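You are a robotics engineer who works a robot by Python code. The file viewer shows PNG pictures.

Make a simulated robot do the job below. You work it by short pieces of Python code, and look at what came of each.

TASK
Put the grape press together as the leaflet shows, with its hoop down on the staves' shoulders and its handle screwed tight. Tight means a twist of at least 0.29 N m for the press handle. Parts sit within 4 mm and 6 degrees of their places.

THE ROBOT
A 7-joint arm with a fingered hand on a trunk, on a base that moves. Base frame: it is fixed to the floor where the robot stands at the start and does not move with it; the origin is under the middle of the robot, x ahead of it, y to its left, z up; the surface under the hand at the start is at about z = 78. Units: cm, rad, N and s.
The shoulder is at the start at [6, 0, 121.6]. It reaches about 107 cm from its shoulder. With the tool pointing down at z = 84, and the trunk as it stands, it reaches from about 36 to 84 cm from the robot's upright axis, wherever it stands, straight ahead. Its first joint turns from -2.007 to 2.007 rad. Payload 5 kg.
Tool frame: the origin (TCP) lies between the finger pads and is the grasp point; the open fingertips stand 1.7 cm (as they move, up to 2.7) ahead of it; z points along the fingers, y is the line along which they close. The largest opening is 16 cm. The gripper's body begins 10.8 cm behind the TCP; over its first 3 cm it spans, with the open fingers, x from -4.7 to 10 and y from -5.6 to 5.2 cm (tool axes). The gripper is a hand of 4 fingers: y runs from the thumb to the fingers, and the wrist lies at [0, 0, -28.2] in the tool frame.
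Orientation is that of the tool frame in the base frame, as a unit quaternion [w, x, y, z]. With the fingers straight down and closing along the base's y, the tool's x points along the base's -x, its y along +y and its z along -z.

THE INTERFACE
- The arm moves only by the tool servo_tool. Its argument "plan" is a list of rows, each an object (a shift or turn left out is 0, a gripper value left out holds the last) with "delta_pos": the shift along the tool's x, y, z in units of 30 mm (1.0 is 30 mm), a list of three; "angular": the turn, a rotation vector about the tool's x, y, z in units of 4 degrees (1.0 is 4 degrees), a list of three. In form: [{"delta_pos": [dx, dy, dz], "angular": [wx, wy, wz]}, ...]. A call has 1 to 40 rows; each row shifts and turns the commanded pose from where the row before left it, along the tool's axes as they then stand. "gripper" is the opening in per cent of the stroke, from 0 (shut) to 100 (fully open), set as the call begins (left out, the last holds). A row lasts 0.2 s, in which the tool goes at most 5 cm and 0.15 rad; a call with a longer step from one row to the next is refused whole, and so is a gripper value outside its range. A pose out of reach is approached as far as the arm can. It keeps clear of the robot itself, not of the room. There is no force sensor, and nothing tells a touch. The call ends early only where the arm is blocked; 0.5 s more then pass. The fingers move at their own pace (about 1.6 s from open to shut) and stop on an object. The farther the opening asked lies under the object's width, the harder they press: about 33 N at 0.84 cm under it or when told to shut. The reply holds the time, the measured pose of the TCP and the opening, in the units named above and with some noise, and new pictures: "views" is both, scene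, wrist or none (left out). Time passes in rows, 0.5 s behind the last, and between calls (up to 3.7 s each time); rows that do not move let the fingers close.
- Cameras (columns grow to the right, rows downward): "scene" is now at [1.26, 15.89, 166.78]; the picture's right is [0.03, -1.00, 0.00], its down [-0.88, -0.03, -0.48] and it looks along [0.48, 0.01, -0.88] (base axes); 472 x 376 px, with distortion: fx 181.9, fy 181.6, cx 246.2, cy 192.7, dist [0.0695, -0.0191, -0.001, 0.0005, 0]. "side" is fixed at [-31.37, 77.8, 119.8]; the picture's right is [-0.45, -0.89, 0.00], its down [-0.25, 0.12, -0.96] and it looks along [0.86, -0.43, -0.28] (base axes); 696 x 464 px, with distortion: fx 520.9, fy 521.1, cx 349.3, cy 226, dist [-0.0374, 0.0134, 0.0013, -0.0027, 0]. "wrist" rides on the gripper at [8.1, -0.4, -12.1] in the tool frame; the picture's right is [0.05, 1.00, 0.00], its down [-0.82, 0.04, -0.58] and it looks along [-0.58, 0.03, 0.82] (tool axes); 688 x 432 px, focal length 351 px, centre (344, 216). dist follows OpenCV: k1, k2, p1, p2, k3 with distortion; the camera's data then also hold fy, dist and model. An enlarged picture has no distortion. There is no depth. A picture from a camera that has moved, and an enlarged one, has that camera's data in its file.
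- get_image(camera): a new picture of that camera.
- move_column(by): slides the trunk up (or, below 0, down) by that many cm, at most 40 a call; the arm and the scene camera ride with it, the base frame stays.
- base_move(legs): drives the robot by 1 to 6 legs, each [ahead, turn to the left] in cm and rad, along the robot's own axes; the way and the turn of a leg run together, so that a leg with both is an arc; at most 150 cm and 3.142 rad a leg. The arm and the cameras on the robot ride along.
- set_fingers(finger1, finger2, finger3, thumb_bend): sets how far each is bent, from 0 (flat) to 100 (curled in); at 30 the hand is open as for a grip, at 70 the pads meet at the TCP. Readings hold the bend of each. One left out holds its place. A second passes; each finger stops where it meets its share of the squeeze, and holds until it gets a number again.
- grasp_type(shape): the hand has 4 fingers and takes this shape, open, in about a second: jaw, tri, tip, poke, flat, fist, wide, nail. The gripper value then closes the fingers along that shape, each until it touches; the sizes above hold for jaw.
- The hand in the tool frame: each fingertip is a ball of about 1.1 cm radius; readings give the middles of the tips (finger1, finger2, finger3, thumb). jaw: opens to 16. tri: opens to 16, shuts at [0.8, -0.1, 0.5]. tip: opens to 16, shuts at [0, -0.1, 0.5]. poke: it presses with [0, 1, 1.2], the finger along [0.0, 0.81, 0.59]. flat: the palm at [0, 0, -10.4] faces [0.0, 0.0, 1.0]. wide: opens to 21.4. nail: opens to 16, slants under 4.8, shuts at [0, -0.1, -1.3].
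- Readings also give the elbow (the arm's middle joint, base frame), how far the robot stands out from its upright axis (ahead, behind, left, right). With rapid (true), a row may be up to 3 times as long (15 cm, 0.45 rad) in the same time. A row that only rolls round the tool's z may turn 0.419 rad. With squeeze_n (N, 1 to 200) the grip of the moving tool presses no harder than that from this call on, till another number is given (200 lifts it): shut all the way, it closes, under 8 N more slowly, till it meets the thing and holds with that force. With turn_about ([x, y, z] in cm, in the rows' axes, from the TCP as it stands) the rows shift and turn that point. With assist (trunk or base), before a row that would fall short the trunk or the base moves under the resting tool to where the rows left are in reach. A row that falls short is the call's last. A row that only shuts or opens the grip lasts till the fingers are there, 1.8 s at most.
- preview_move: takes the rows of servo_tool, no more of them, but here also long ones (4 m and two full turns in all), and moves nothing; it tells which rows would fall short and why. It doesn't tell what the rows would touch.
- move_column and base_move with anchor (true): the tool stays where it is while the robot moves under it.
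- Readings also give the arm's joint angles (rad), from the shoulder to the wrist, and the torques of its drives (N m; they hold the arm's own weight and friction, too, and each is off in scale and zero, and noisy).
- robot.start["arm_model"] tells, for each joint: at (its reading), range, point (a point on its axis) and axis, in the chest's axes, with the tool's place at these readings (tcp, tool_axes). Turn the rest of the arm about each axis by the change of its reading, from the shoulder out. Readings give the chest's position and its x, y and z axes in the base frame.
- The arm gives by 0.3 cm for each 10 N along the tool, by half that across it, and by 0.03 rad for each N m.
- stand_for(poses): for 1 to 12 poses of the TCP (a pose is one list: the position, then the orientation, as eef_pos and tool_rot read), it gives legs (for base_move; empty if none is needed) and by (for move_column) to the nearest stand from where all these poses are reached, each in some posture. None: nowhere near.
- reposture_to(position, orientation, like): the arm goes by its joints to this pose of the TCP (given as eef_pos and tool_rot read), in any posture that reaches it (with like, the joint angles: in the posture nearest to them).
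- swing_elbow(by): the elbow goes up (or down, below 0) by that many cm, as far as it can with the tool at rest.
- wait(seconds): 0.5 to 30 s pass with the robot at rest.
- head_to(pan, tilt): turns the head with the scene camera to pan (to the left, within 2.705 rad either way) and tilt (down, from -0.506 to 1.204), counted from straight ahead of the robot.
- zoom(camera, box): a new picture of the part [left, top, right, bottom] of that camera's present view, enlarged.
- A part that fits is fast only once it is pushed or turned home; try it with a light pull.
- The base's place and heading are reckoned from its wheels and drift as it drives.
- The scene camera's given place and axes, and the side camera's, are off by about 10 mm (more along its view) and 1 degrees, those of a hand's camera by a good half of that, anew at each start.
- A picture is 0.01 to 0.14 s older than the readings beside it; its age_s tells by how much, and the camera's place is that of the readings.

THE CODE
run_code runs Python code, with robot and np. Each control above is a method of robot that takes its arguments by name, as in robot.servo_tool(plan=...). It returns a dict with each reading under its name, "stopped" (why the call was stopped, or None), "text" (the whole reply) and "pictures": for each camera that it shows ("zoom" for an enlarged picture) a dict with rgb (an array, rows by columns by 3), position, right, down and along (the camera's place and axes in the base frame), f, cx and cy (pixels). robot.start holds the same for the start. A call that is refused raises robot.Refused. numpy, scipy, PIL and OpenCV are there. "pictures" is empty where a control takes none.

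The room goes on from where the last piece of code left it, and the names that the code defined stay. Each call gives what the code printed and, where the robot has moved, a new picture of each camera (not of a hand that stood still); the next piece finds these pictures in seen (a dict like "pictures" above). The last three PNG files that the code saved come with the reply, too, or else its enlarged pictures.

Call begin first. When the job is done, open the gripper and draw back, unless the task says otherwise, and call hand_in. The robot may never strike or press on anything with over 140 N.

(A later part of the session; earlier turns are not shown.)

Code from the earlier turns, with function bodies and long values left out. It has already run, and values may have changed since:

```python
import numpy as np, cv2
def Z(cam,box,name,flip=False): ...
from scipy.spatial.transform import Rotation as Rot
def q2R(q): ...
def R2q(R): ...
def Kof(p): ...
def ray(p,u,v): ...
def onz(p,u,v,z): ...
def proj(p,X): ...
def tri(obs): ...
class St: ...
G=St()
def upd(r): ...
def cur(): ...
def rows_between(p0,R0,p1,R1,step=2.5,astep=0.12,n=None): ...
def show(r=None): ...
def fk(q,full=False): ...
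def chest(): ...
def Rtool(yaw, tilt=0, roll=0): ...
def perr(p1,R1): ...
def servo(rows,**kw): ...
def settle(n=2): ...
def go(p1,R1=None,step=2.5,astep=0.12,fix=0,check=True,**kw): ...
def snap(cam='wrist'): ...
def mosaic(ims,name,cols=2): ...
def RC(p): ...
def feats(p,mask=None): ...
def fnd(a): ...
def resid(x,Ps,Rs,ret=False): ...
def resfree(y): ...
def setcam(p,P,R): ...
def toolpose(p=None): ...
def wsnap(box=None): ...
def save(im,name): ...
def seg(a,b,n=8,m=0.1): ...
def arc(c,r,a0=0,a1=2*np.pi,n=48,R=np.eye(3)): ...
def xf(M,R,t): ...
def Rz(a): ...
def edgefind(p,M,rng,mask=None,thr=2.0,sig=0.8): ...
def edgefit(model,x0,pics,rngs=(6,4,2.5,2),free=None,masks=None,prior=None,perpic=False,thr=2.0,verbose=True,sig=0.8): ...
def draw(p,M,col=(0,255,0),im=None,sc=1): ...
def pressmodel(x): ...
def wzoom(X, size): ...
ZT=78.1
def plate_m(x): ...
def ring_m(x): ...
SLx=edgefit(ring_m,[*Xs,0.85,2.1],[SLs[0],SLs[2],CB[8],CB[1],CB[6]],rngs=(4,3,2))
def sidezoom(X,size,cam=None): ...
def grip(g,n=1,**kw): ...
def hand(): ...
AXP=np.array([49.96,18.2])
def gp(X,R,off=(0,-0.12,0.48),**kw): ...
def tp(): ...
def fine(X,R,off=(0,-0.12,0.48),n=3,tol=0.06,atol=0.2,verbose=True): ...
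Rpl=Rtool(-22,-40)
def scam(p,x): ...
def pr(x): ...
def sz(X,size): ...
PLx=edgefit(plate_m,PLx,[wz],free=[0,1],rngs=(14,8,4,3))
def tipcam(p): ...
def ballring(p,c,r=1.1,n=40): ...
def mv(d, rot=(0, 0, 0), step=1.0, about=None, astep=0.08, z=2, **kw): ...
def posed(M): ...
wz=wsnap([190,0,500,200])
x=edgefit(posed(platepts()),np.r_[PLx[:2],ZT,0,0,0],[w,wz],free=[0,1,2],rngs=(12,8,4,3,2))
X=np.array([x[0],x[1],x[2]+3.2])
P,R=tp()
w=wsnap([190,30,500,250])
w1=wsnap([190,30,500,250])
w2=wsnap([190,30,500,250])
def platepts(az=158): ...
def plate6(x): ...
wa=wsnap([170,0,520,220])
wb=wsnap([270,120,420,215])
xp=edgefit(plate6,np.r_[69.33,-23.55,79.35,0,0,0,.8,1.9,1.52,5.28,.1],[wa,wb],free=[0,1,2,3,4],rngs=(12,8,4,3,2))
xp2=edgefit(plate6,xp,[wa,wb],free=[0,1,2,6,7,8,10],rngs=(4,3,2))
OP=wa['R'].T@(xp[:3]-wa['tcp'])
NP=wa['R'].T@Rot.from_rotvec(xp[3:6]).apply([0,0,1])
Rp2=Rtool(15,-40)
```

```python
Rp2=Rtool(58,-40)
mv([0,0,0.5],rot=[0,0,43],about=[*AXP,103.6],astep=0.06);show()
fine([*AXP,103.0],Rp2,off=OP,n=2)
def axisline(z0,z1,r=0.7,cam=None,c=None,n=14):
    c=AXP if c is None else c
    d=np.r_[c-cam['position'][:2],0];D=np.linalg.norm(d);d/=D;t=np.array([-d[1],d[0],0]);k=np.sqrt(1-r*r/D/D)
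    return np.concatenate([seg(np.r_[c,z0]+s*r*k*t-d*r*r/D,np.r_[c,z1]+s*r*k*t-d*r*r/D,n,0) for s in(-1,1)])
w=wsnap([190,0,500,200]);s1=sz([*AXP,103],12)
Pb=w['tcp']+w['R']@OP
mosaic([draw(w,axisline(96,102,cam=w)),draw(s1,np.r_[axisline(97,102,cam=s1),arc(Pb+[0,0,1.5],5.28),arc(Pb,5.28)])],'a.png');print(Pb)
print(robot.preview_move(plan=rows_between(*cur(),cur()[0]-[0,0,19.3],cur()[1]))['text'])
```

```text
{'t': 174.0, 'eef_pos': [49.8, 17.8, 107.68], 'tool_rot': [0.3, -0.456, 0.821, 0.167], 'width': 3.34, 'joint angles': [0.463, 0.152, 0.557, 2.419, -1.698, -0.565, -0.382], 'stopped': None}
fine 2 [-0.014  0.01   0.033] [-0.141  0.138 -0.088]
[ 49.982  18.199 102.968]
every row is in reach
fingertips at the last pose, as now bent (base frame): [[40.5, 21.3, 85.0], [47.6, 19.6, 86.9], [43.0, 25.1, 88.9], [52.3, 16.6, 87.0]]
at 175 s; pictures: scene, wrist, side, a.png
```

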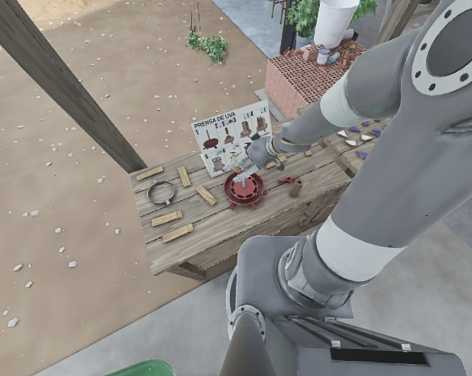

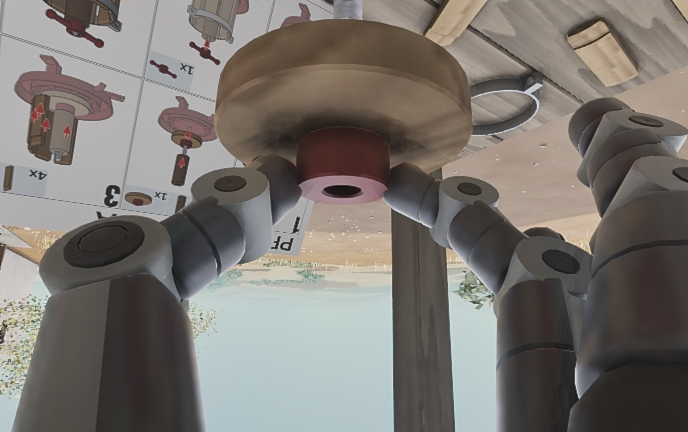

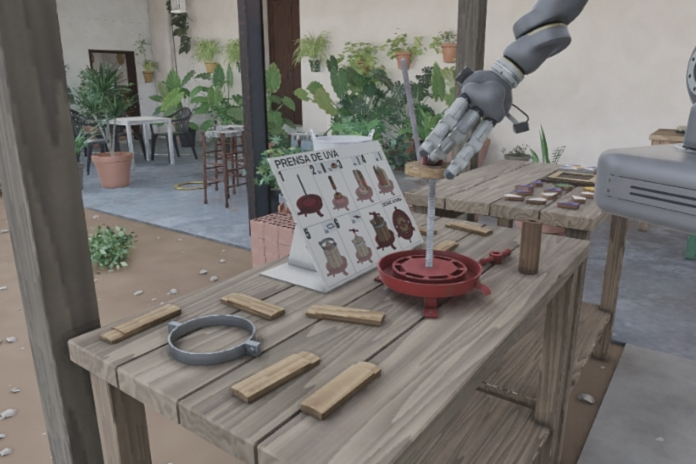

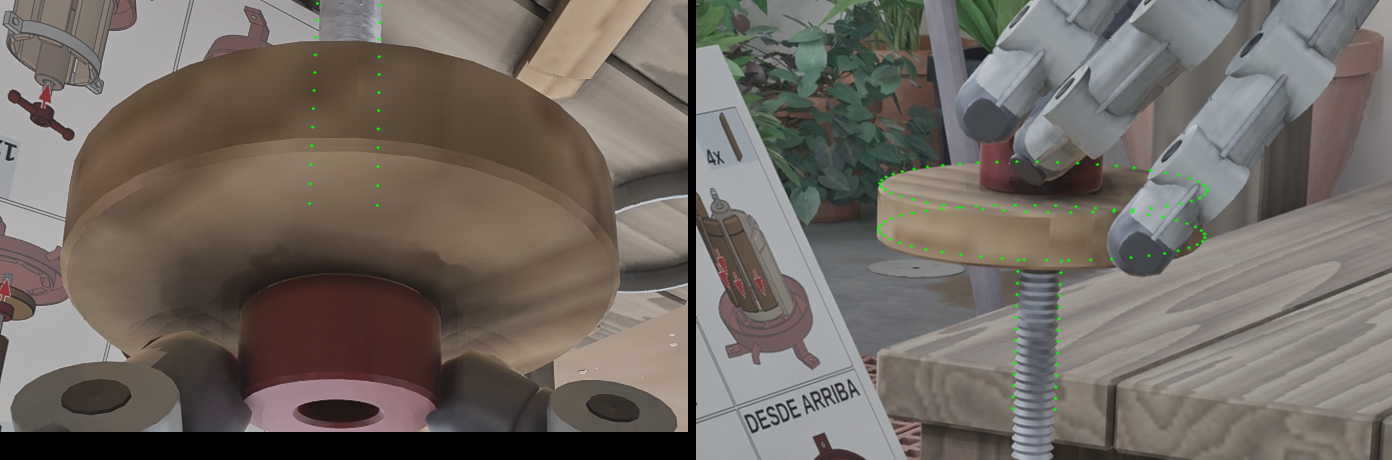

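```python
def inhand_shift(a,b,box=(230,30,460,200)):
    g=lambda p:cv2.cvtColor(p['rgb'],cv2.COLOR_RGB2GRAY)[box[1]:box[3],box[0]:box[2]].astype(np.float32)
    A,B=g(a),g(b);(dx,dy),r=cv2.phaseCorrelate(A,B,cv2.createHanningWindow(A.shape[::-1],cv2.CV_32F));return round(dx,1),round(dy,1),round(r,2)
ref=wsnap()
for dz in (1.0,1.0,3.0):
    mv([0,0,-dz],step=0.4);w=wsnap();sh=inhand_shift(ref,w);print(w['tcp']+w['R']@OP,sh,G.last['width'],G.last['joint torques'])
    if abs(sh[1])>2.5: break
save(sz([*AXP,101],12),'a.png')
```

```text
[ 49.894  18.3   102.018] (0.0, 0.5, 0.86) 3.34 [-0.13, -13.37, 1.8, -8.52, 0.63, -0.71, 0.08]
[ 49.858  18.211 101.095] (-0.0, 0.0, 0.85) 3.34 [0.12, -13.97, 2.15, -7.61, 0.7, -0.71, 0.04]
[49.903 18.233 98.111] (-0.1, -0.1, 0.69) 3.34 [-0.63, -14.34, 2.95, -7.42, 0.53, -1.14, 0.05]
at 180 s; pictures: scene, wrist, side, a.png
```

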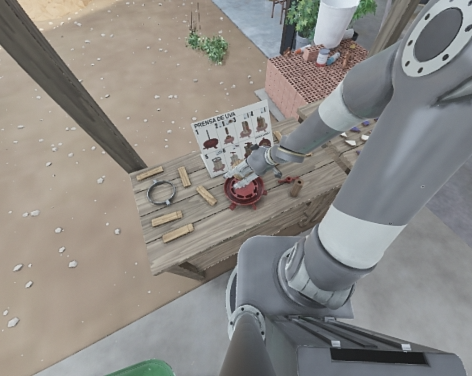

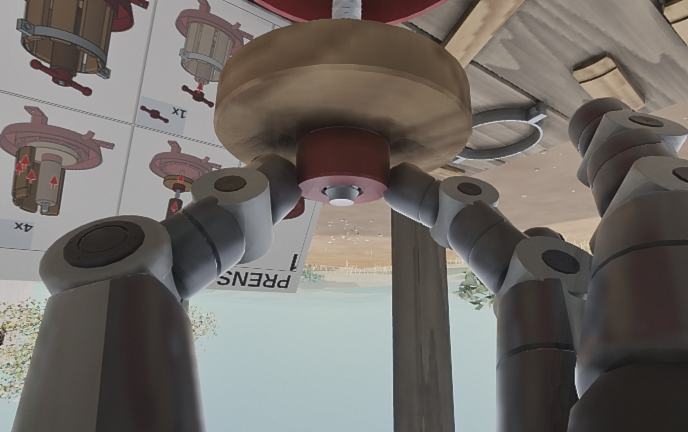

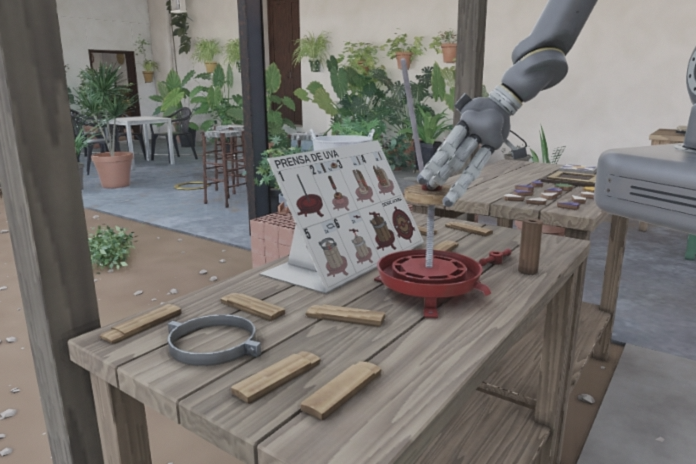

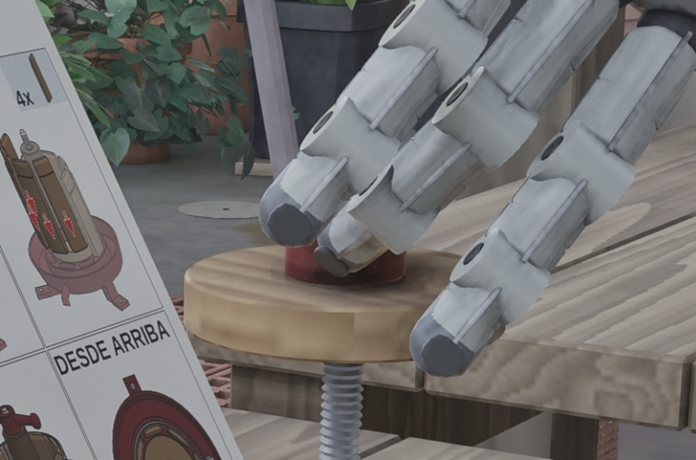

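```python
for z in (95,92,89,86.5,85,84.25):
    P,R=tp();Pb=P+R@OP;d=np.r_[0.5*(AXP-Pb[:2]),z-Pb[2]]
    mv(d,step=0.7);w=wsnap();sh=inhand_shift(ref,w,(290,40,400,180));print(w['tcp']+w['R']@OP,sh,G.last['width'],G.last['joint torques'])
    if abs(sh[1])>2.5: break
save(sz([*AXP,86],14),'a.png')
```

```text
[49.913 18.238 94.963] (0.1, -0.9, 0.54) 3.34 [0.27, -15.89, 3.46, -6.43, 0.46, -1.47, 0.04]
[49.975 18.292 92.019] (0.1, -0.7, 0.56) 3.34 [-0.47, -18.52, 4.06, -5.42, 0.41, -1.45, 0.05]
[49.932 18.116 88.956] (0.5, -0.7, 0.48) 3.37 [0.32, -20.33, 3.48, -5.24, 0.37, -1.46, 0.1]
[49.929 18.15  86.448] (0.7, -0.9, 0.51) 3.37 [-0.4, -21.08, 3.76, -4.05, 0.12, -1.53, 0.11]
[49.987 18.168 85.106] (0.5, -1.1, 0.46) 3.37 [-0.34, -20.55, 3.49, -3.59, 0.16, -1.51, 0.02]
[49.924 18.197 84.204] (0.3, -0.6, 0.51) 3.37 [-0.12, -21.36, 3.71, -2.72, 0.08, -1.47, 0.07]
at 188 s; pictures: scene, wrist, side, a.png
```

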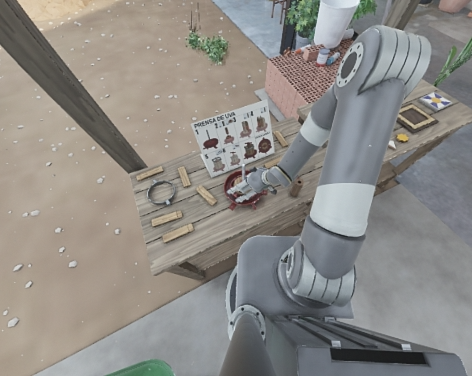

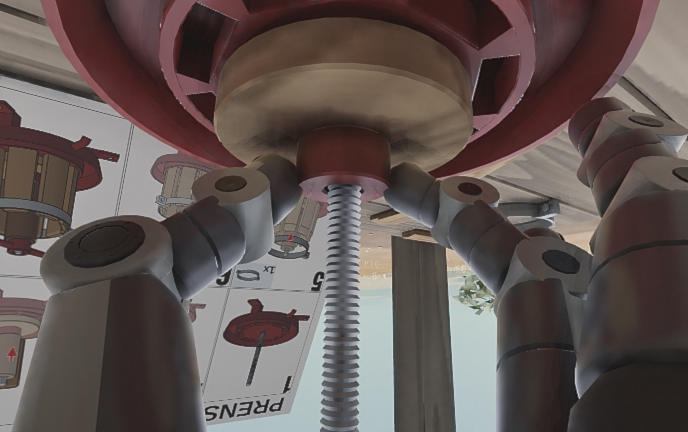

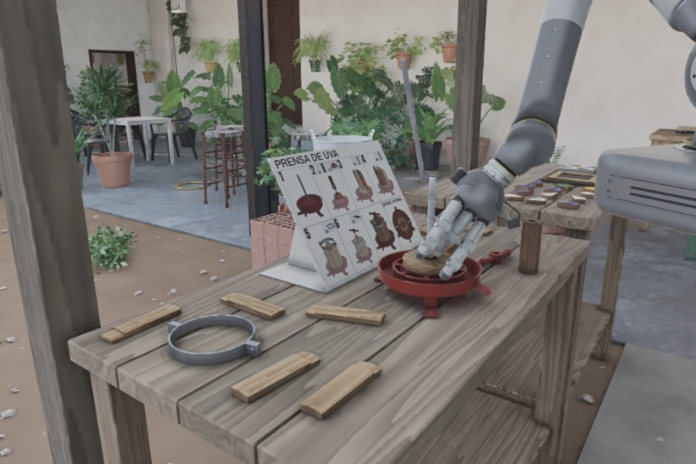

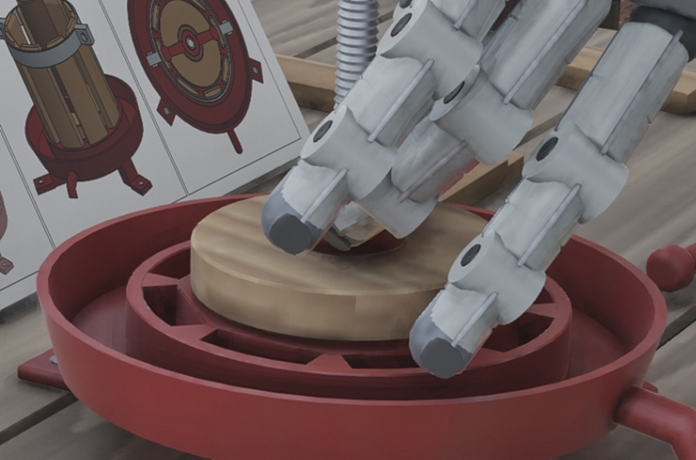

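```python
mv([0,0,-0.22])
grip(40,squeeze_n=200);hand()
P,R=cur();mv(-R[:,2]*9+[0,0,2],step=1.5);mv([0,0,14],step=2)
s1=sz([*AXP,86],14)
go([52,-6,110],Rtool(0,0),astep=0.1);show()
gp([SLx[0],SLx[1],98],Rtool(0,0));settle()
w=wsnap();save(draw(w,ring_m(SLx)),'a.png');save(s1,'b.png');show()
```

```text
tip w 6.28 bend [4.0, 54.0, 2.0, 54.0] [[3.03, 11.98, -1.15], [0.08, 4.23, 0.63], [-3.03, 12.38, -1.29], [-0.02, -4.43, 0.39]]
{'t': 197.7, 'eef_pos': [52.08, -5.97, 109.98], 'tool_rot': [0.002, 0.001, 1.0, 0.0], 'width': 6.31, 'joint angles': [0.175, 0.222, 0.051, 1.988, -2.861, -1.086, 1.749], 'stopped': None}
{'t': 199.9, 'eef_pos': [49.32, -8.98, 98.51], 'tool_rot': [0.001, 0.0, 1.0, 0.001], 'width': 6.31, 'joint angles': [0.016, 0.382, -0.216, 2.138, -2.813, -0.737, 1.435], 'stopped': None}
at 200 s; pictures: scene, wrist, side, a.png, b.png
```

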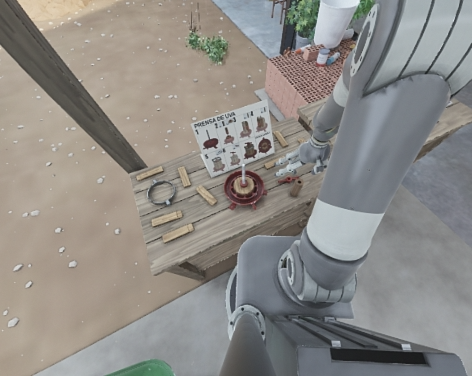

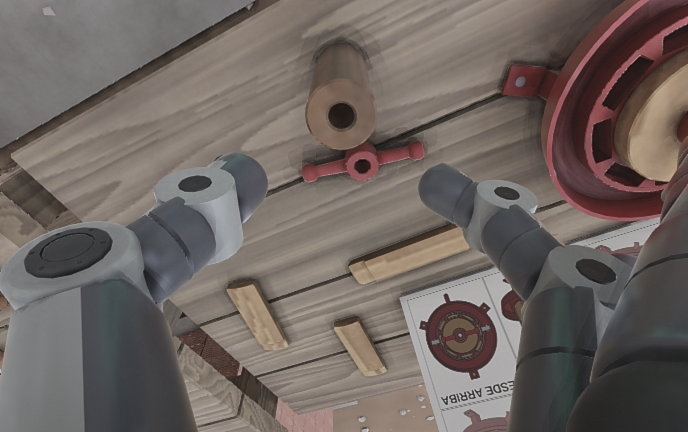

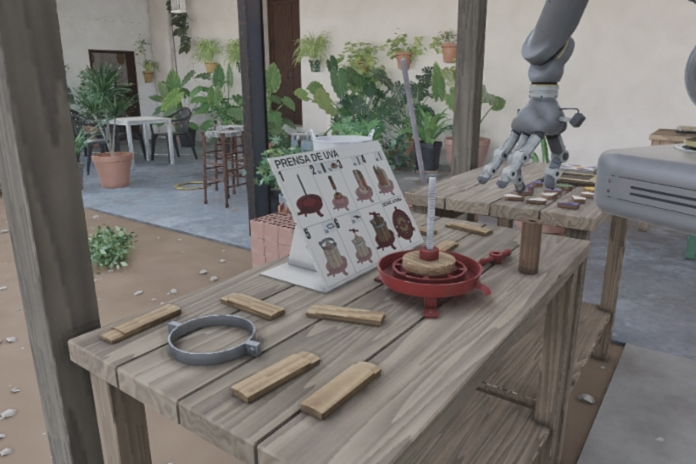

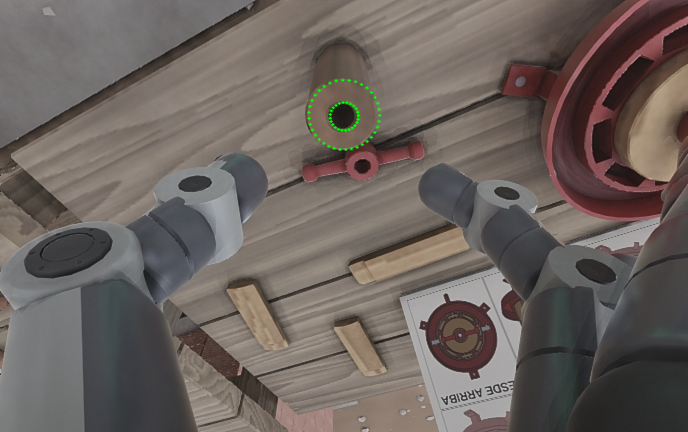

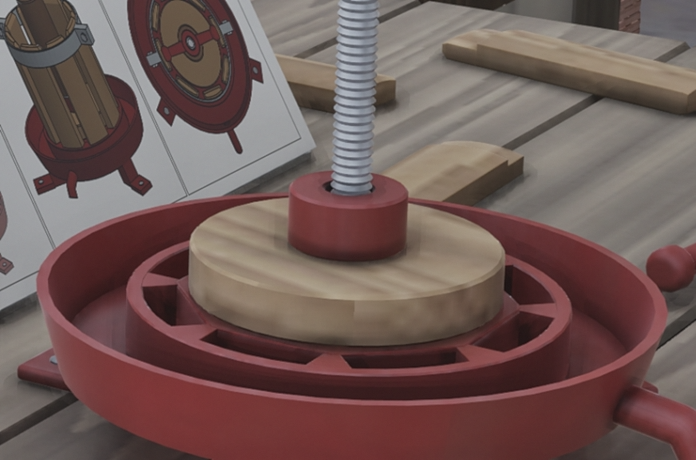

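```python
go([52,-10,118],Rtool(0,0))
r=upd(robot.reposture_to(position=[52,-10,118],orientation=R2q(Rtool(0,0)),like=[0.1,0.15,0,1.9,-0.35,1.3,-2.1]));show()
Rs_=Rtool(0,0);grip(48)
gp([SLx[0],SLx[1],94],Rs_);settle()
w=wzoom([SLx[0],SLx[1],90],8)
x=edgefit(ring_m,SLx,[w],free=[0,1],rngs=(14,8,4,3));print(x)
X=np.array([x[0],x[1],87.8]);gp(X,Rs_,step=1.2);fine(X,Rs_,n=2)
w2=wsnap();mosaic([draw(w,ring_m(x)),draw(w2,ring_m(x))],'a.png')
```

```text
{'t': 209.2, 'eef_pos': [52.03, -9.91, 117.95], 'tool_rot': [-0.001, 0.0, 1.0, -0.002], 'width': 6.31, 'joint angles': [0.136, 0.154, -0.082, 1.855, -0.368, 1.337, -2.168], 'stopped': None}
fit n 49 of 60 med 0.71 inl 0.57
[49.237 -9.03  90.034  0.851  2.129]
fine 2 [ 0.018  0.004 -0.028] [ 0.011 -0.009  0.304]
at 216 s; pictures: scene, wrist, side, a.png
```

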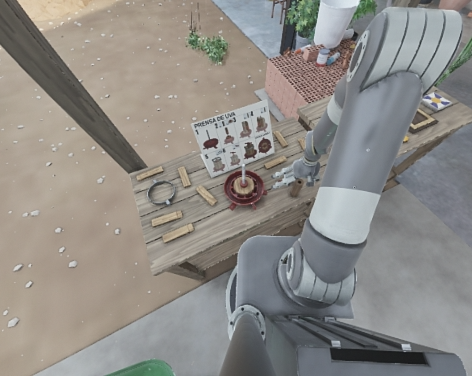

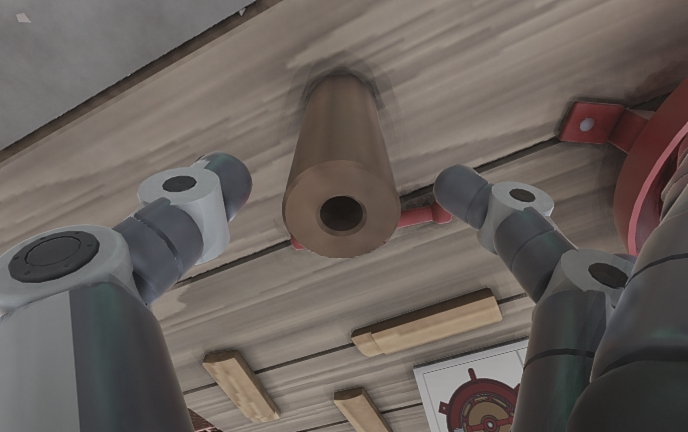

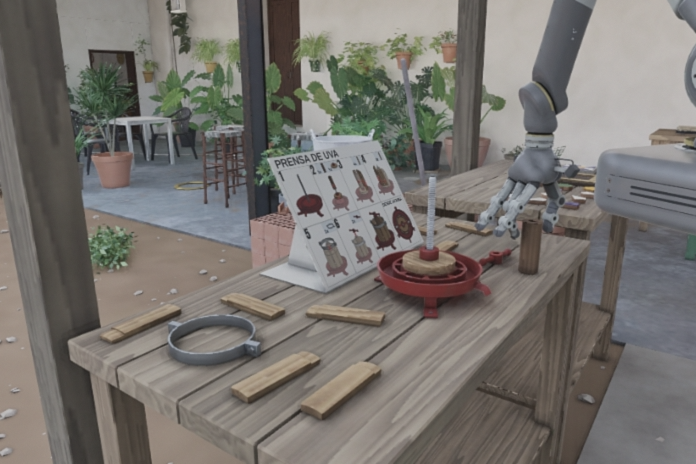

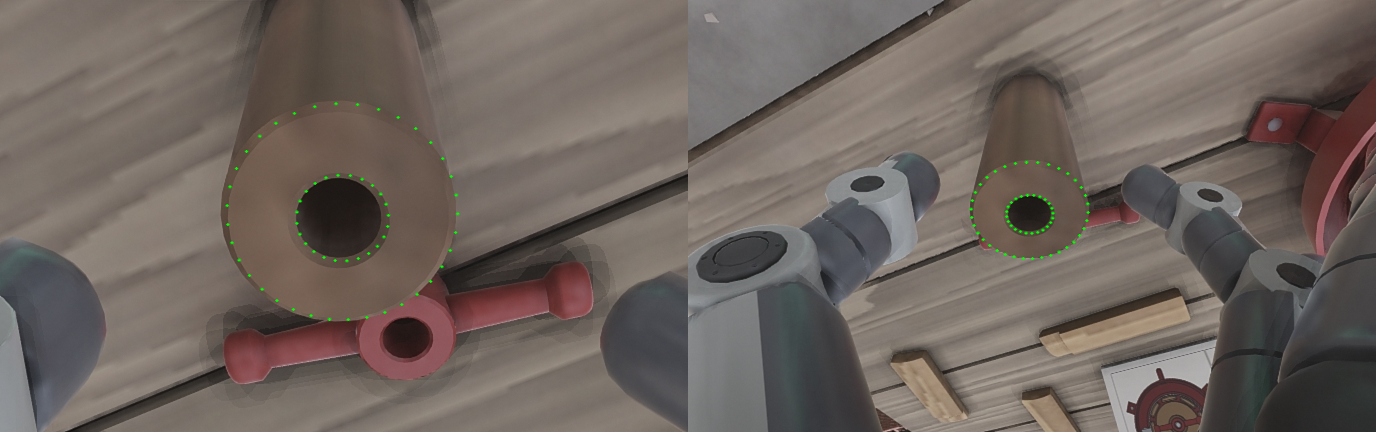

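```python
grip(30,squeeze_n=14);grip(0);settle(4);hand()
mv([0,0,2],step=0.6);hand()
def cylpts(x,cam,r=2.2,L=11.9):
    # x: bottom middle, tilt ; silhouette lines and top rings
    R=Rot.from_rotvec([x[3],x[4],0]).as_matrix();c=x[:3];a=R[:,2]
    d=c-cam['position'];d=d-a*(d@a);D=np.linalg.norm(d);d/=D;t=np.cross(a,d);k=np.sqrt(1-r*r/D/D)
    return np.concatenate([seg(c+s*r*k*t-d*r*r/D,c+a*L+s*r*k*t-d*r*r/D,16,0.06) for s in(-1,1)])
def sleeve_m(x,cam,top=True):
    R=Rot.from_rotvec([x[3],x[4],0]).as_matrix();c=x[:3];a=R[:,2];d=cam['position']-c;az=np.arctan2(d[1],d[0])
    return np.r_[cylpts(x,cam),arc(c+a*11.75,2.2,az+1.7,az+4.58,16,R),arc(c+a*11.75,0.82,az-1.2,az+1.2,10,R),arc(c+a*0.12,2.2,az-1,az+1,12,R)]
w=wsnap([220,50,470,270]);s1=sz([49.2,-9,86],16)
pics=[w,s1]
xs=edgefit(lambda x,i:sleeve_m(x,pics[i]),[49.24,-9.03,80.2,0,0],[w],perpic=True,rngs=(10,6,4,3));print(xs[:3],np.degrees(xs[3:]))
xs2=edgefit(lambda x,i:sleeve_m(x,pics[i]),xs,pics,perpic=True,rngs=(6,4,3));print(xs2[:3],np.degrees(xs2[3:]))
mosaic([draw(p,sleeve_m(xs2,p)) for p in pics],'a.png')
```

```text
tip w 3.97 bend [27.0, 61.0, 25.0, 60.0] [[3.02, 9.49, 0.4], [-0.02, 2.88, 0.58], [-3.05, 9.62, 0.4], [0.0, -3.2, 0.46]]
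tip w 3.97 bend [27.0, 61.0, 26.0, 60.0] [[3.02, 9.49, 0.4], [-0.02, 2.88, 0.58], [-2.96, 9.51, 0.43], [0.0, -3.2, 0.46]]
fit n 70 of 70 med 0.24 inl 0.97
[49.343 -9.016 80.19 ] [-0.578  0.292]
fit n 136 of 140 med 0.52 inl 0.68
[49.341 -9.008 80.237] [-0.523  0.149]
at 221 s; pictures: scene, wrist, side, a.png
```

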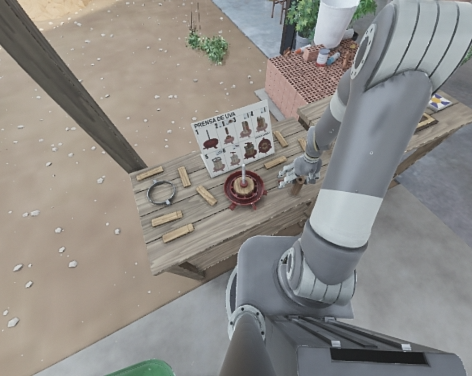

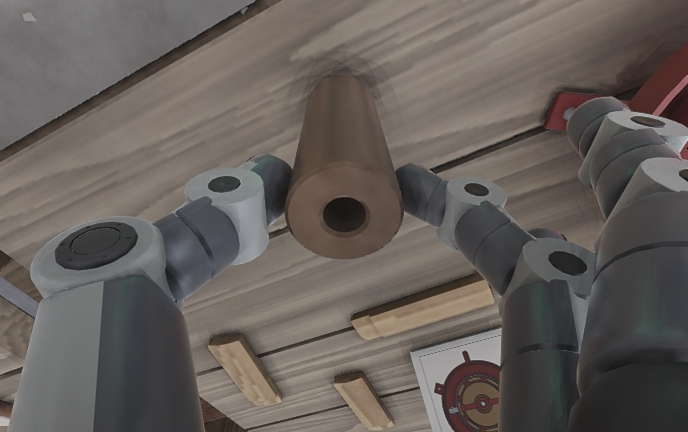

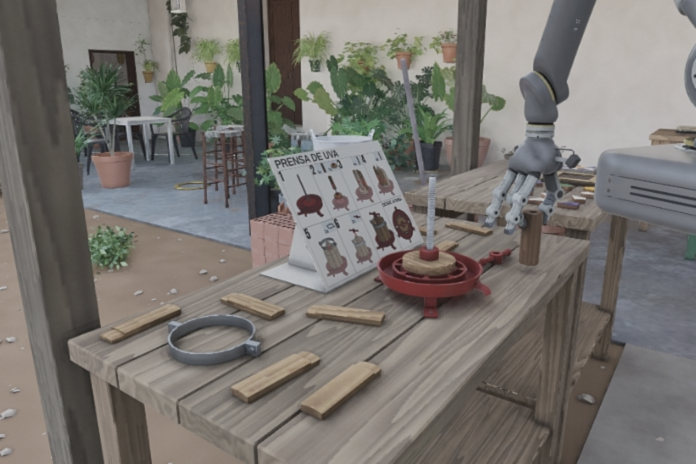

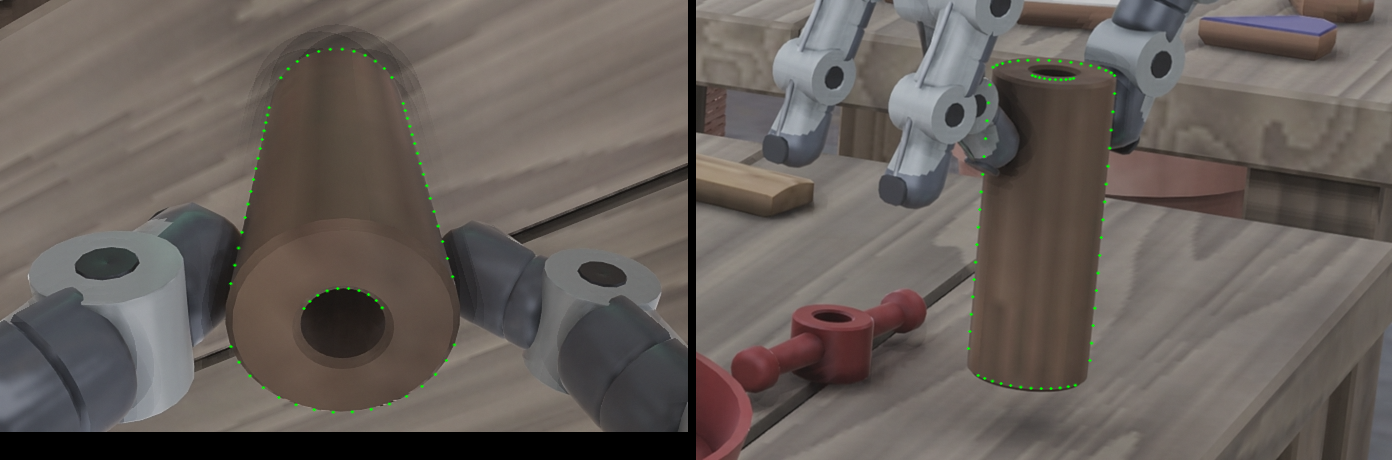

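```python
OS=w['R'].T@(xs2[:3]-w['tcp']);NS=w['R'].T@Rot.from_rotvec([xs2[3],xs2[4],0]).apply([0,0,1]);print(OS,NS)
def upright(R,n):
    # the smallest change of R that makes the tool-frame direction n point straight up
    v=R@n;ax=np.cross(v,[0,0,1.]);s=np.linalg.norm(ax)
    return R if s<1e-9 else Rot.from_rotvec(ax/s*np.arctan2(s,v[2])).as_matrix()@R
mv([0,0,25],step=2)
Rs2=upright(Rtool(30,0),NS)
gp([*AXP,104.5],Rs2,off=OS,step=2,astep=0.06);gp([*AXP,102.7],Rs2,off=OS,step=1);fine([*AXP,102.7],Rs2,off=OS,n=2)
def rodcheck(p,z0,z1,r=0.66):
    # sideways offset of the spindle in this picture (cm, along the picture's right)
    rt=np.r_[p['right'][:2],0];rt/=np.linalg.norm(rt)
    x=edgefit(lambda x:axisline(z0,z1,x[1],p,AXP+x[0]*rt[:2],30),[0,r],[p],rngs=(10,6,4),verbose=False,sig=2.0);return x,rt
w=wsnap([220,20,470,270]);s1=sz([*AXP,107],17);pics=[w,s1]
x0=np.r_[w['tcp']+w['R']@OS,0,0]
xs3=edgefit(lambda x,i:sleeve_m(x,pics[i]),x0,pics,perpic=True,rngs=(6,4,3));print(x0,xs3[:3],np.degrees(xs3[3:]))
print(rodcheck(w,89,97),rodcheck(s1,99,101.5))
mosaic([draw(p,np.r_[sleeve_m(xs3,p),axisline(89,101.5,cam=p)]) for p in pics],'a.png')
```

```text
[-0.106 -0.1   10.121] [-0.002  0.008 -1.   ]
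fine 2 [-0.07  -0.116 -0.023] [ 0.065 -0.144  0.001]
fit n 122 of 140 med 0.39 inl 0.75
[ 50.005  18.305 102.722   0.      0.   ] [ 50.04   18.304 102.632] [-0.223  0.213]
(array([0.076, 0.718]), array([-0.539,  0.842,  0.   ])) (array([-0.002,  0.647]), array([-0.453, -0.892,  0.   ]))
at 230 s; pictures: scene, wrist, side, a.png
```

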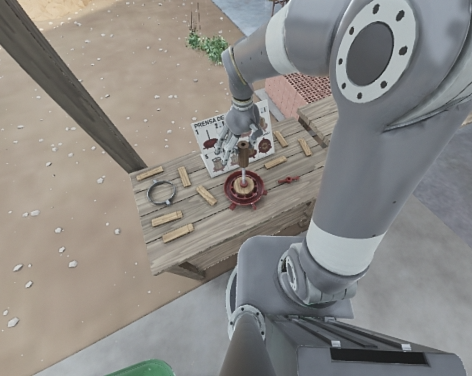

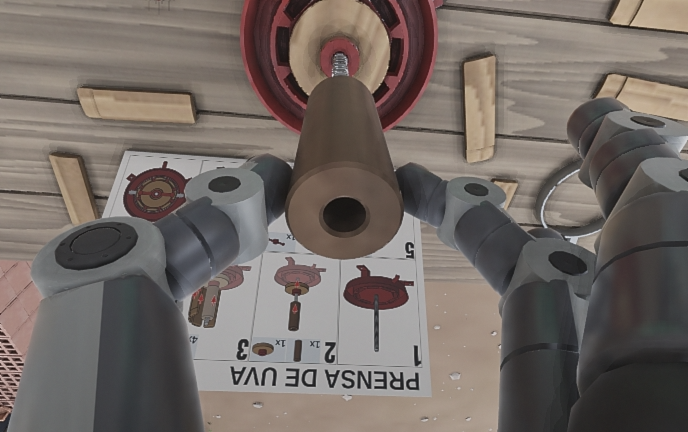

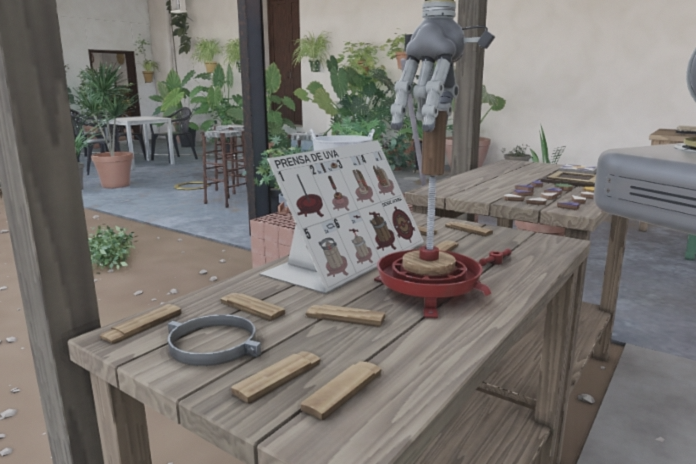

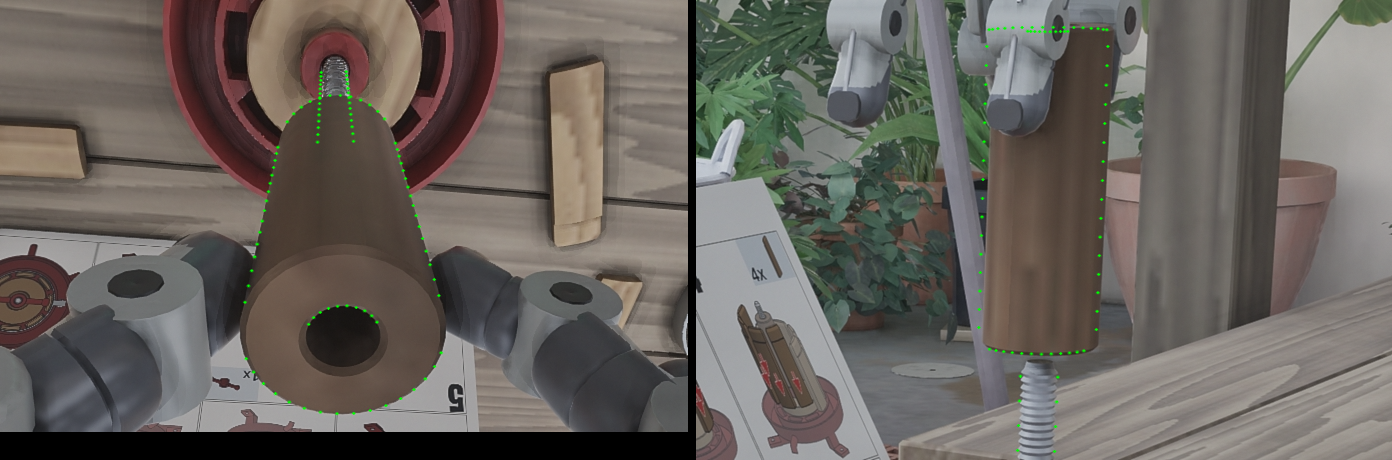

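```python
ref=wsnap();box=(280,140,410,270)
for z in (101.6,100.4,98,95,92,89.5,88.2,87.55):
    P,R=tp();Pb=P+R@OS;d=np.r_[0.4*(AXP-Pb[:2]),z-Pb[2]]
    mv(d,step=0.5 if z>100 or z<89 else 0.8);w=wsnap();sh=inhand_shift(ref,w,box);print(w['tcp']+w['R']@OS,sh,G.last['width'],G.last['joint torques'])
    if abs(sh[1])>3.5 or abs(sh[0])>3.5: break
save(sz([*AXP,93],22),'a.png')
```

```text
[ 50.079  18.275 101.529] (0.4, 0.9, 0.97) 3.91 [0.05, -18.12, 1.21, -10.5, 0.18, -0.02, 0.02]
[ 50.015  18.23  100.503] (0.6, 0.6, 0.87) 3.91 [0.01, -18.66, 0.97, -10.08, 0.14, 0.06, 0.01]
[49.949 18.145 97.859] (0.5, 0.3, 0.79) 3.91 [0.48, -19.26, 0.91, -9.62, 0.13, -0.02, -0.02]
[49.949 18.218 95.159] (0.7, 0.1, 0.8) 3.91 [-0.02, -19.66, 1.27, -9.08, 0.15, 0.03, -0.01]
[49.989 18.196 91.825] (1.5, 0.8, 0.82) 3.92 [0.64, -19.72, 0.88, -7.81, -0.04, 0.36, 0.05]
[50.018 18.211 89.605] (1.9, -0.1, 0.13) 3.92 [1.2, -20.59, 1.01, -7.52, -0.04, 0.33, -0.05]
[49.946 18.233 88.26 ] (1.5, -0.8, 0.25) 3.92 [0.77, -19.83, 0.94, -6.14, -0.04, 0.62, 0.03]
[50.01  18.187 87.473] (1.6, -0.5, 0.36) 3.94 [1.22, -20.21, 0.57, -6.16, -0.12, 0.68, -0.02]
at 239 s; pictures: scene, wrist, side, a.png
```

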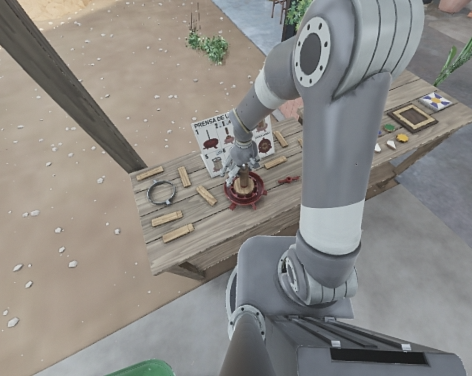

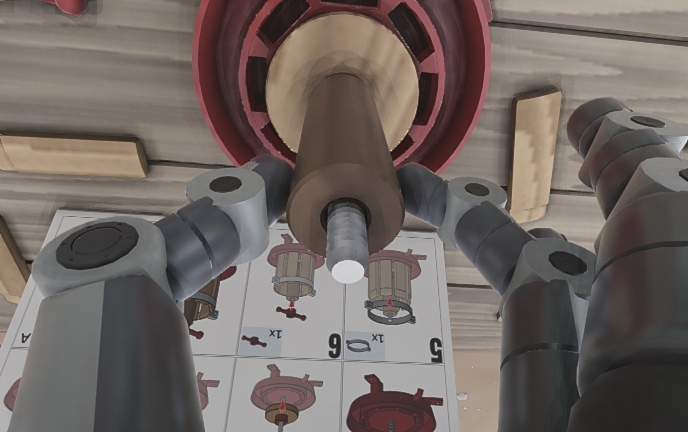

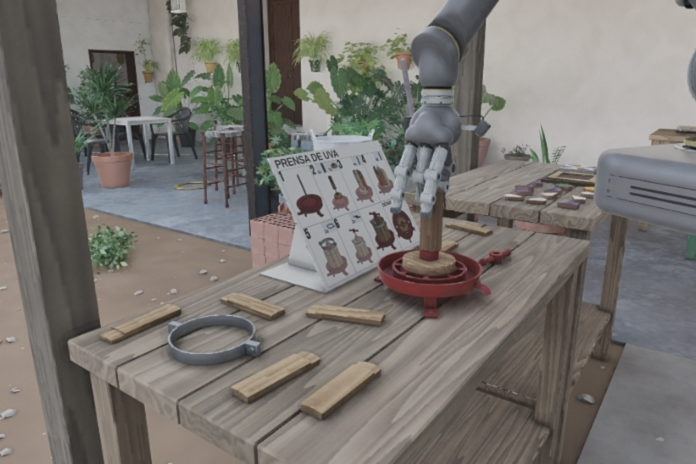

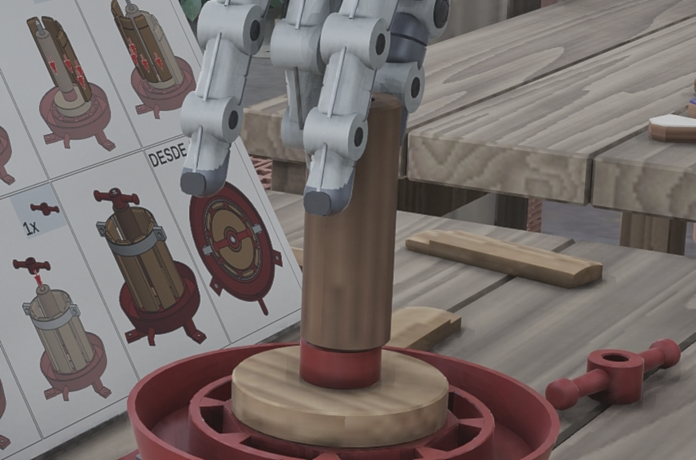

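```python
mv([0,0,-0.12]);grip(50,squeeze_n=200);mv([0,0,14],step=2);s0=sz([*AXP,93],22)
S3=[]
go([46,38,108],Rtool(30,10))
for pos,yaw,tilt in [([46,40,92],40,25),([44,42,92],85,10),([45,38,94],-10,5)]:
    go(pos,Rtool(yaw,tilt));settle();S3.append(wzoom([45.5,39.5,79],15))
go([46,38,108],Rtool(30,10))
s3=sz([45.5,39.5,79],8);s4=sz([32,57.5,79],8);s5=sz([24.5,50.5,79],8)
mosaic([p['rgb'] for p in S3]+[s0['rgb']],'a.png');mosaic([s3['rgb'],s4['rgb'],s5['rgb']],'b.png')
```

```text
at 256 s; pictures: scene, wrist, side, a.png, b.png
```

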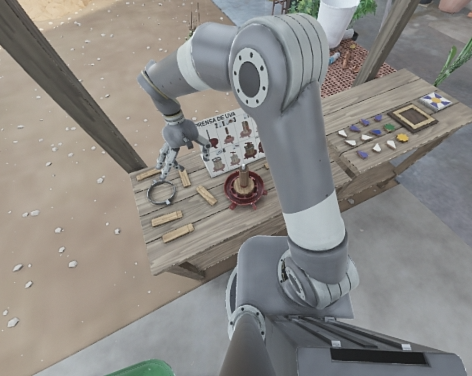

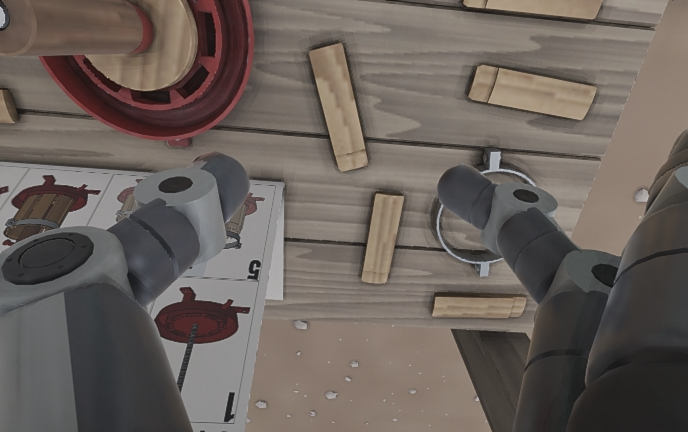

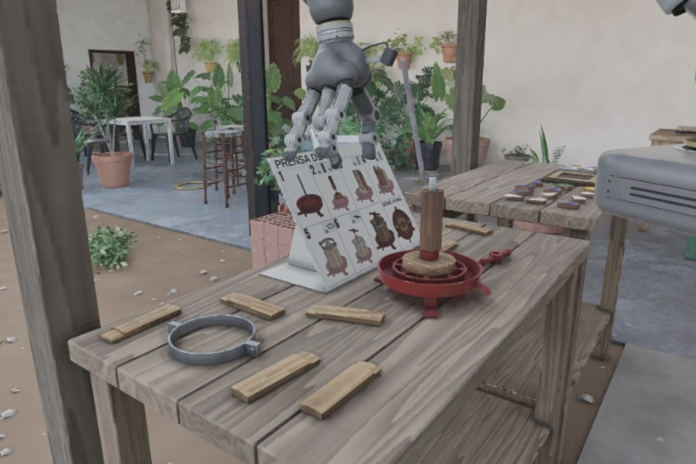

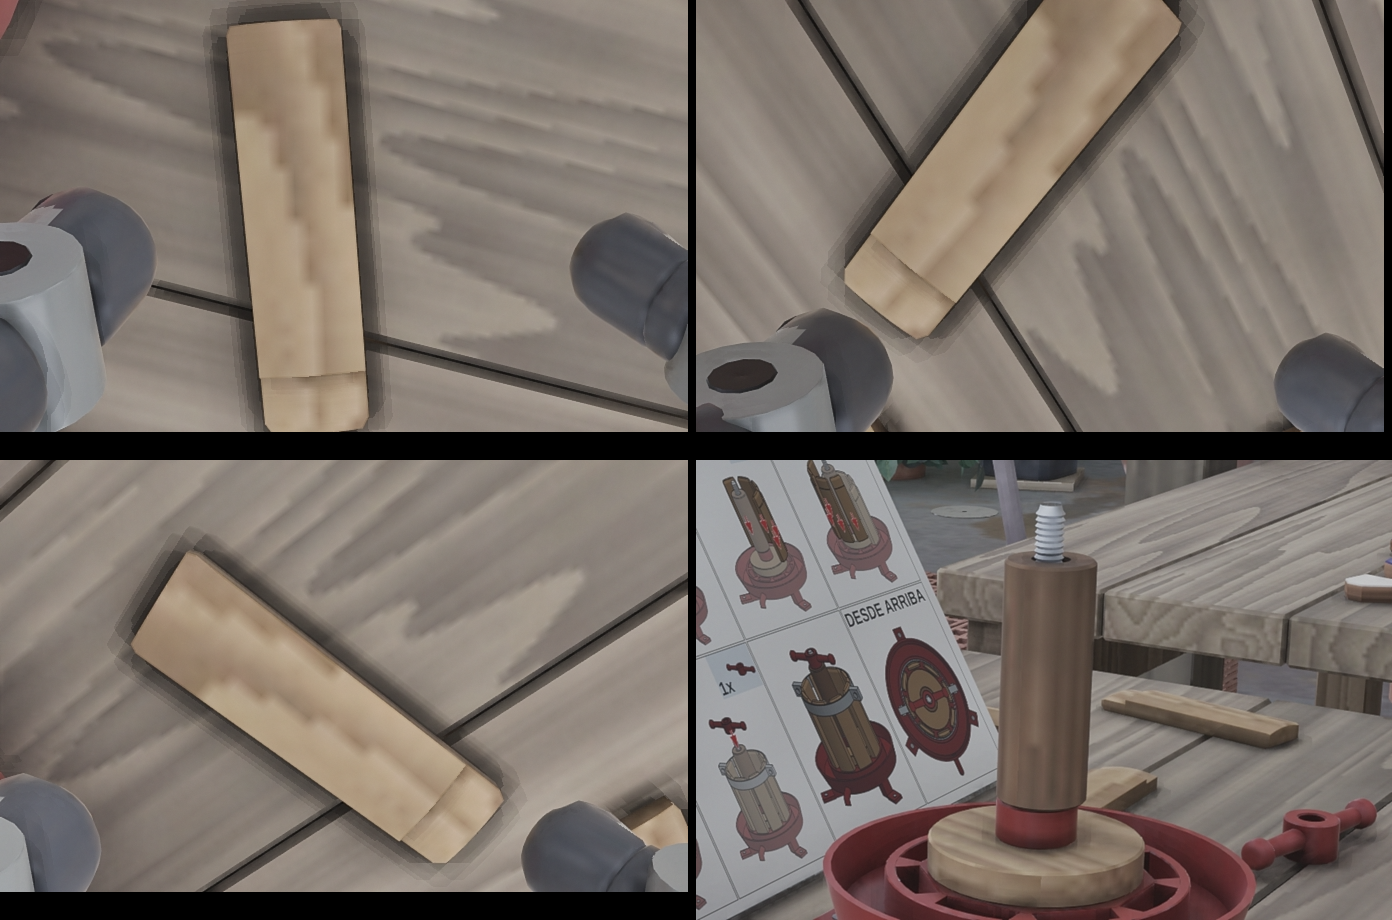

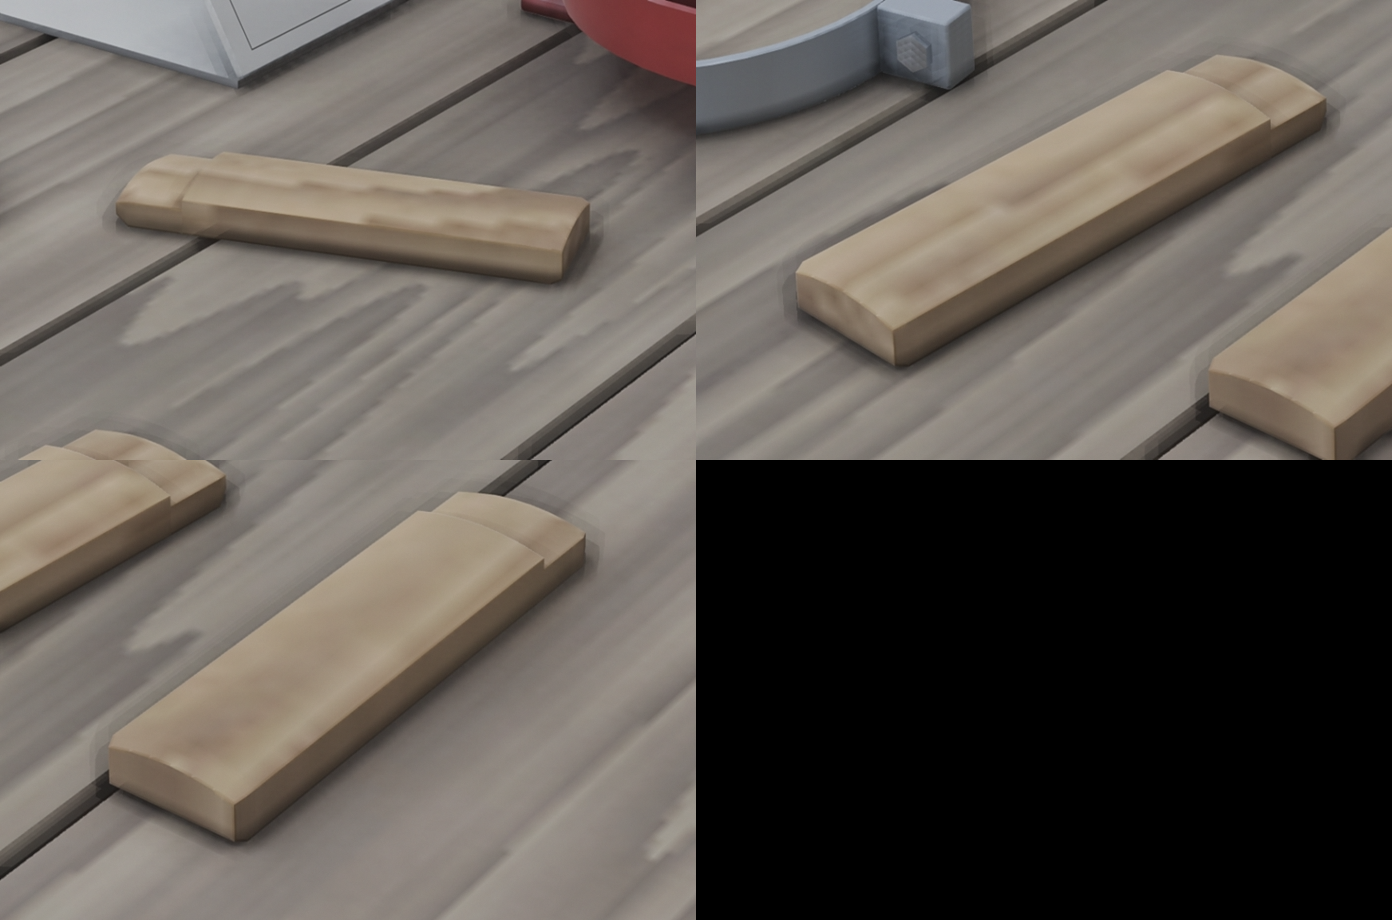

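```python
SD=dict(L=14.0,Ls=12.0,hw=1.83,hs=1.0,t=1.27,st=0.25)
def stave_edges(cam_local=None,D=SD,z0=0,z1=99,dens=1.0):
    # stave frame: X out of the rounded face, Y across, Z toward the shoulder end; origin at the foot, on the flat face
    L,Ls,hw,hs,t,st=[D[k] for k in('L','Ls','hw','hs','t','st')]
    def cap(z,d,w,n=7):
        y=np.linspace(-w,w,n);x=t-d-(t-hs)*(y/hw)**2;tn=np.c_[-2*(t-hs)*y/hw**2,np.ones(n),0*y];tn/=np.linalg.norm(tn,axis=1)[:,None]
        return np.c_[x,y,np.full(n,z),tn]
    c=np.array([9,0,7.]) if cam_local is None else cam_local
    fo=c[0]>hs;fi=c[0]<0;fb=c[2]<0;ft=c[2]>L;E=[]
    for s in(-1,1):
        fs=s*c[1]>hw;foe=(c[0]-hs)+s*(c[1]-s*hw)*0.28>0
        if foe or fs: E+=[seg([hs,s*hw,0.3],[hs,s*hw,Ls],int(20*dens),.02),seg([hs-st,s*hw,Ls],[hs-st,s*hw,L-0.5],3,.2)]
        if fi or fs: E+=[seg([0,s*hw,0.3],[0,s*hw,L-0.5],int(20*dens),.02)]
    if fo or fb: E.append(cap(0.0,0.06,hw-0.35))
    if fi or fb: E.append(seg([0.05,-hw,0],[0.05,hw,0],6,.15))
    if fo or ft: E.append(cap(L,st+0.1,hw-0.55))
    if fi or ft: E.append(seg([0.05,-hw,L],[0.05,hw,L],6,.2))
    if fo: E.append(cap(Ls,0,hw-0.2))
    E=np.concatenate(E);return E
def flatR(az):
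    a=np.radians(az);Zs=np.array([np.cos(a),np.sin(a),0]);Xs=np.array([0,0,1.]);return np.array([Xs,np.cross(Zs,Xs),Zs]).T
def stave_world(P,R,cam,D=SD,Pvis=None,Rvis=None):
    Pv=P if Pvis is None else Pvis;Rv=R if Rvis is None else Rvis
    return xf(stave_edges(Rv.T@(cam['position']-Pv),D),R,P)
a=onz(S3[0],284,21,79.3);b=onz(S3[0],313,375,79.3);print(a,b,np.linalg.norm(b-a));az=np.degrees(np.arctan2(*(b-a)[1::-1]))
pics=S3;P_=np.array([a[0],a[1],78.15])
def m(x,i):
    D=dict(SD,L=x[4],Ls=x[5],hw=x[6]);return stave_world(x[:3]+np.r_[x[7+2*i:9+2*i],0],flatR(x[3]),pics[i],D,P_,flatR(az))
x=edgefit(m,np.r_[P_,az,14,12,1.83,np.zeros(6)],pics,perpic=True,rngs=(8,5,3,2),prior=lambda x:x[7:]/0.06);print(x);x3=x.copy()
ims=[draw(p,m(x,i)) for i,p in enumerate(pics)]
# thickness from the side camera
for p,q in [(s4,[(200,366),(200,328),(574,120),(574,128)]),(s5,[(236,381),(234,343),(544,98),(546,108)])]:
    A=onz(p,*q[0],78.15);sc=np.linalg.norm(proj(p,A+[0,0,1])[0]-proj(p,A)[0]);print(A,(q[0][1]-q[1][1])/sc,(q[3][1]-q[2][1])/sc)
mosaic(ims+[draw(s3,stave_world(x[:3],flatR(x[3]),s3,dict(SD,L=x[4],Ls=x[5],hw=x[6])))],'a.png')
```

```text
[42.062 33.758 79.3  ] [50.408 42.34  79.3  ] 11.970193207696651
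fit n 211 of 221 med 0.02 inl 0.99
[42.152 33.775 78.583 45.904 13.959 11.759  1.867 -0.004  0.021 -0.179 -0.007  0.01  -0.112]
[29.506 61.962 78.15 ] 0.9868985051439179 0.20776810634608797
[21.676 54.512 78.15 ] 0.9499043817133516 0.24997483729298725
at 256 s; pictures: a.png
```

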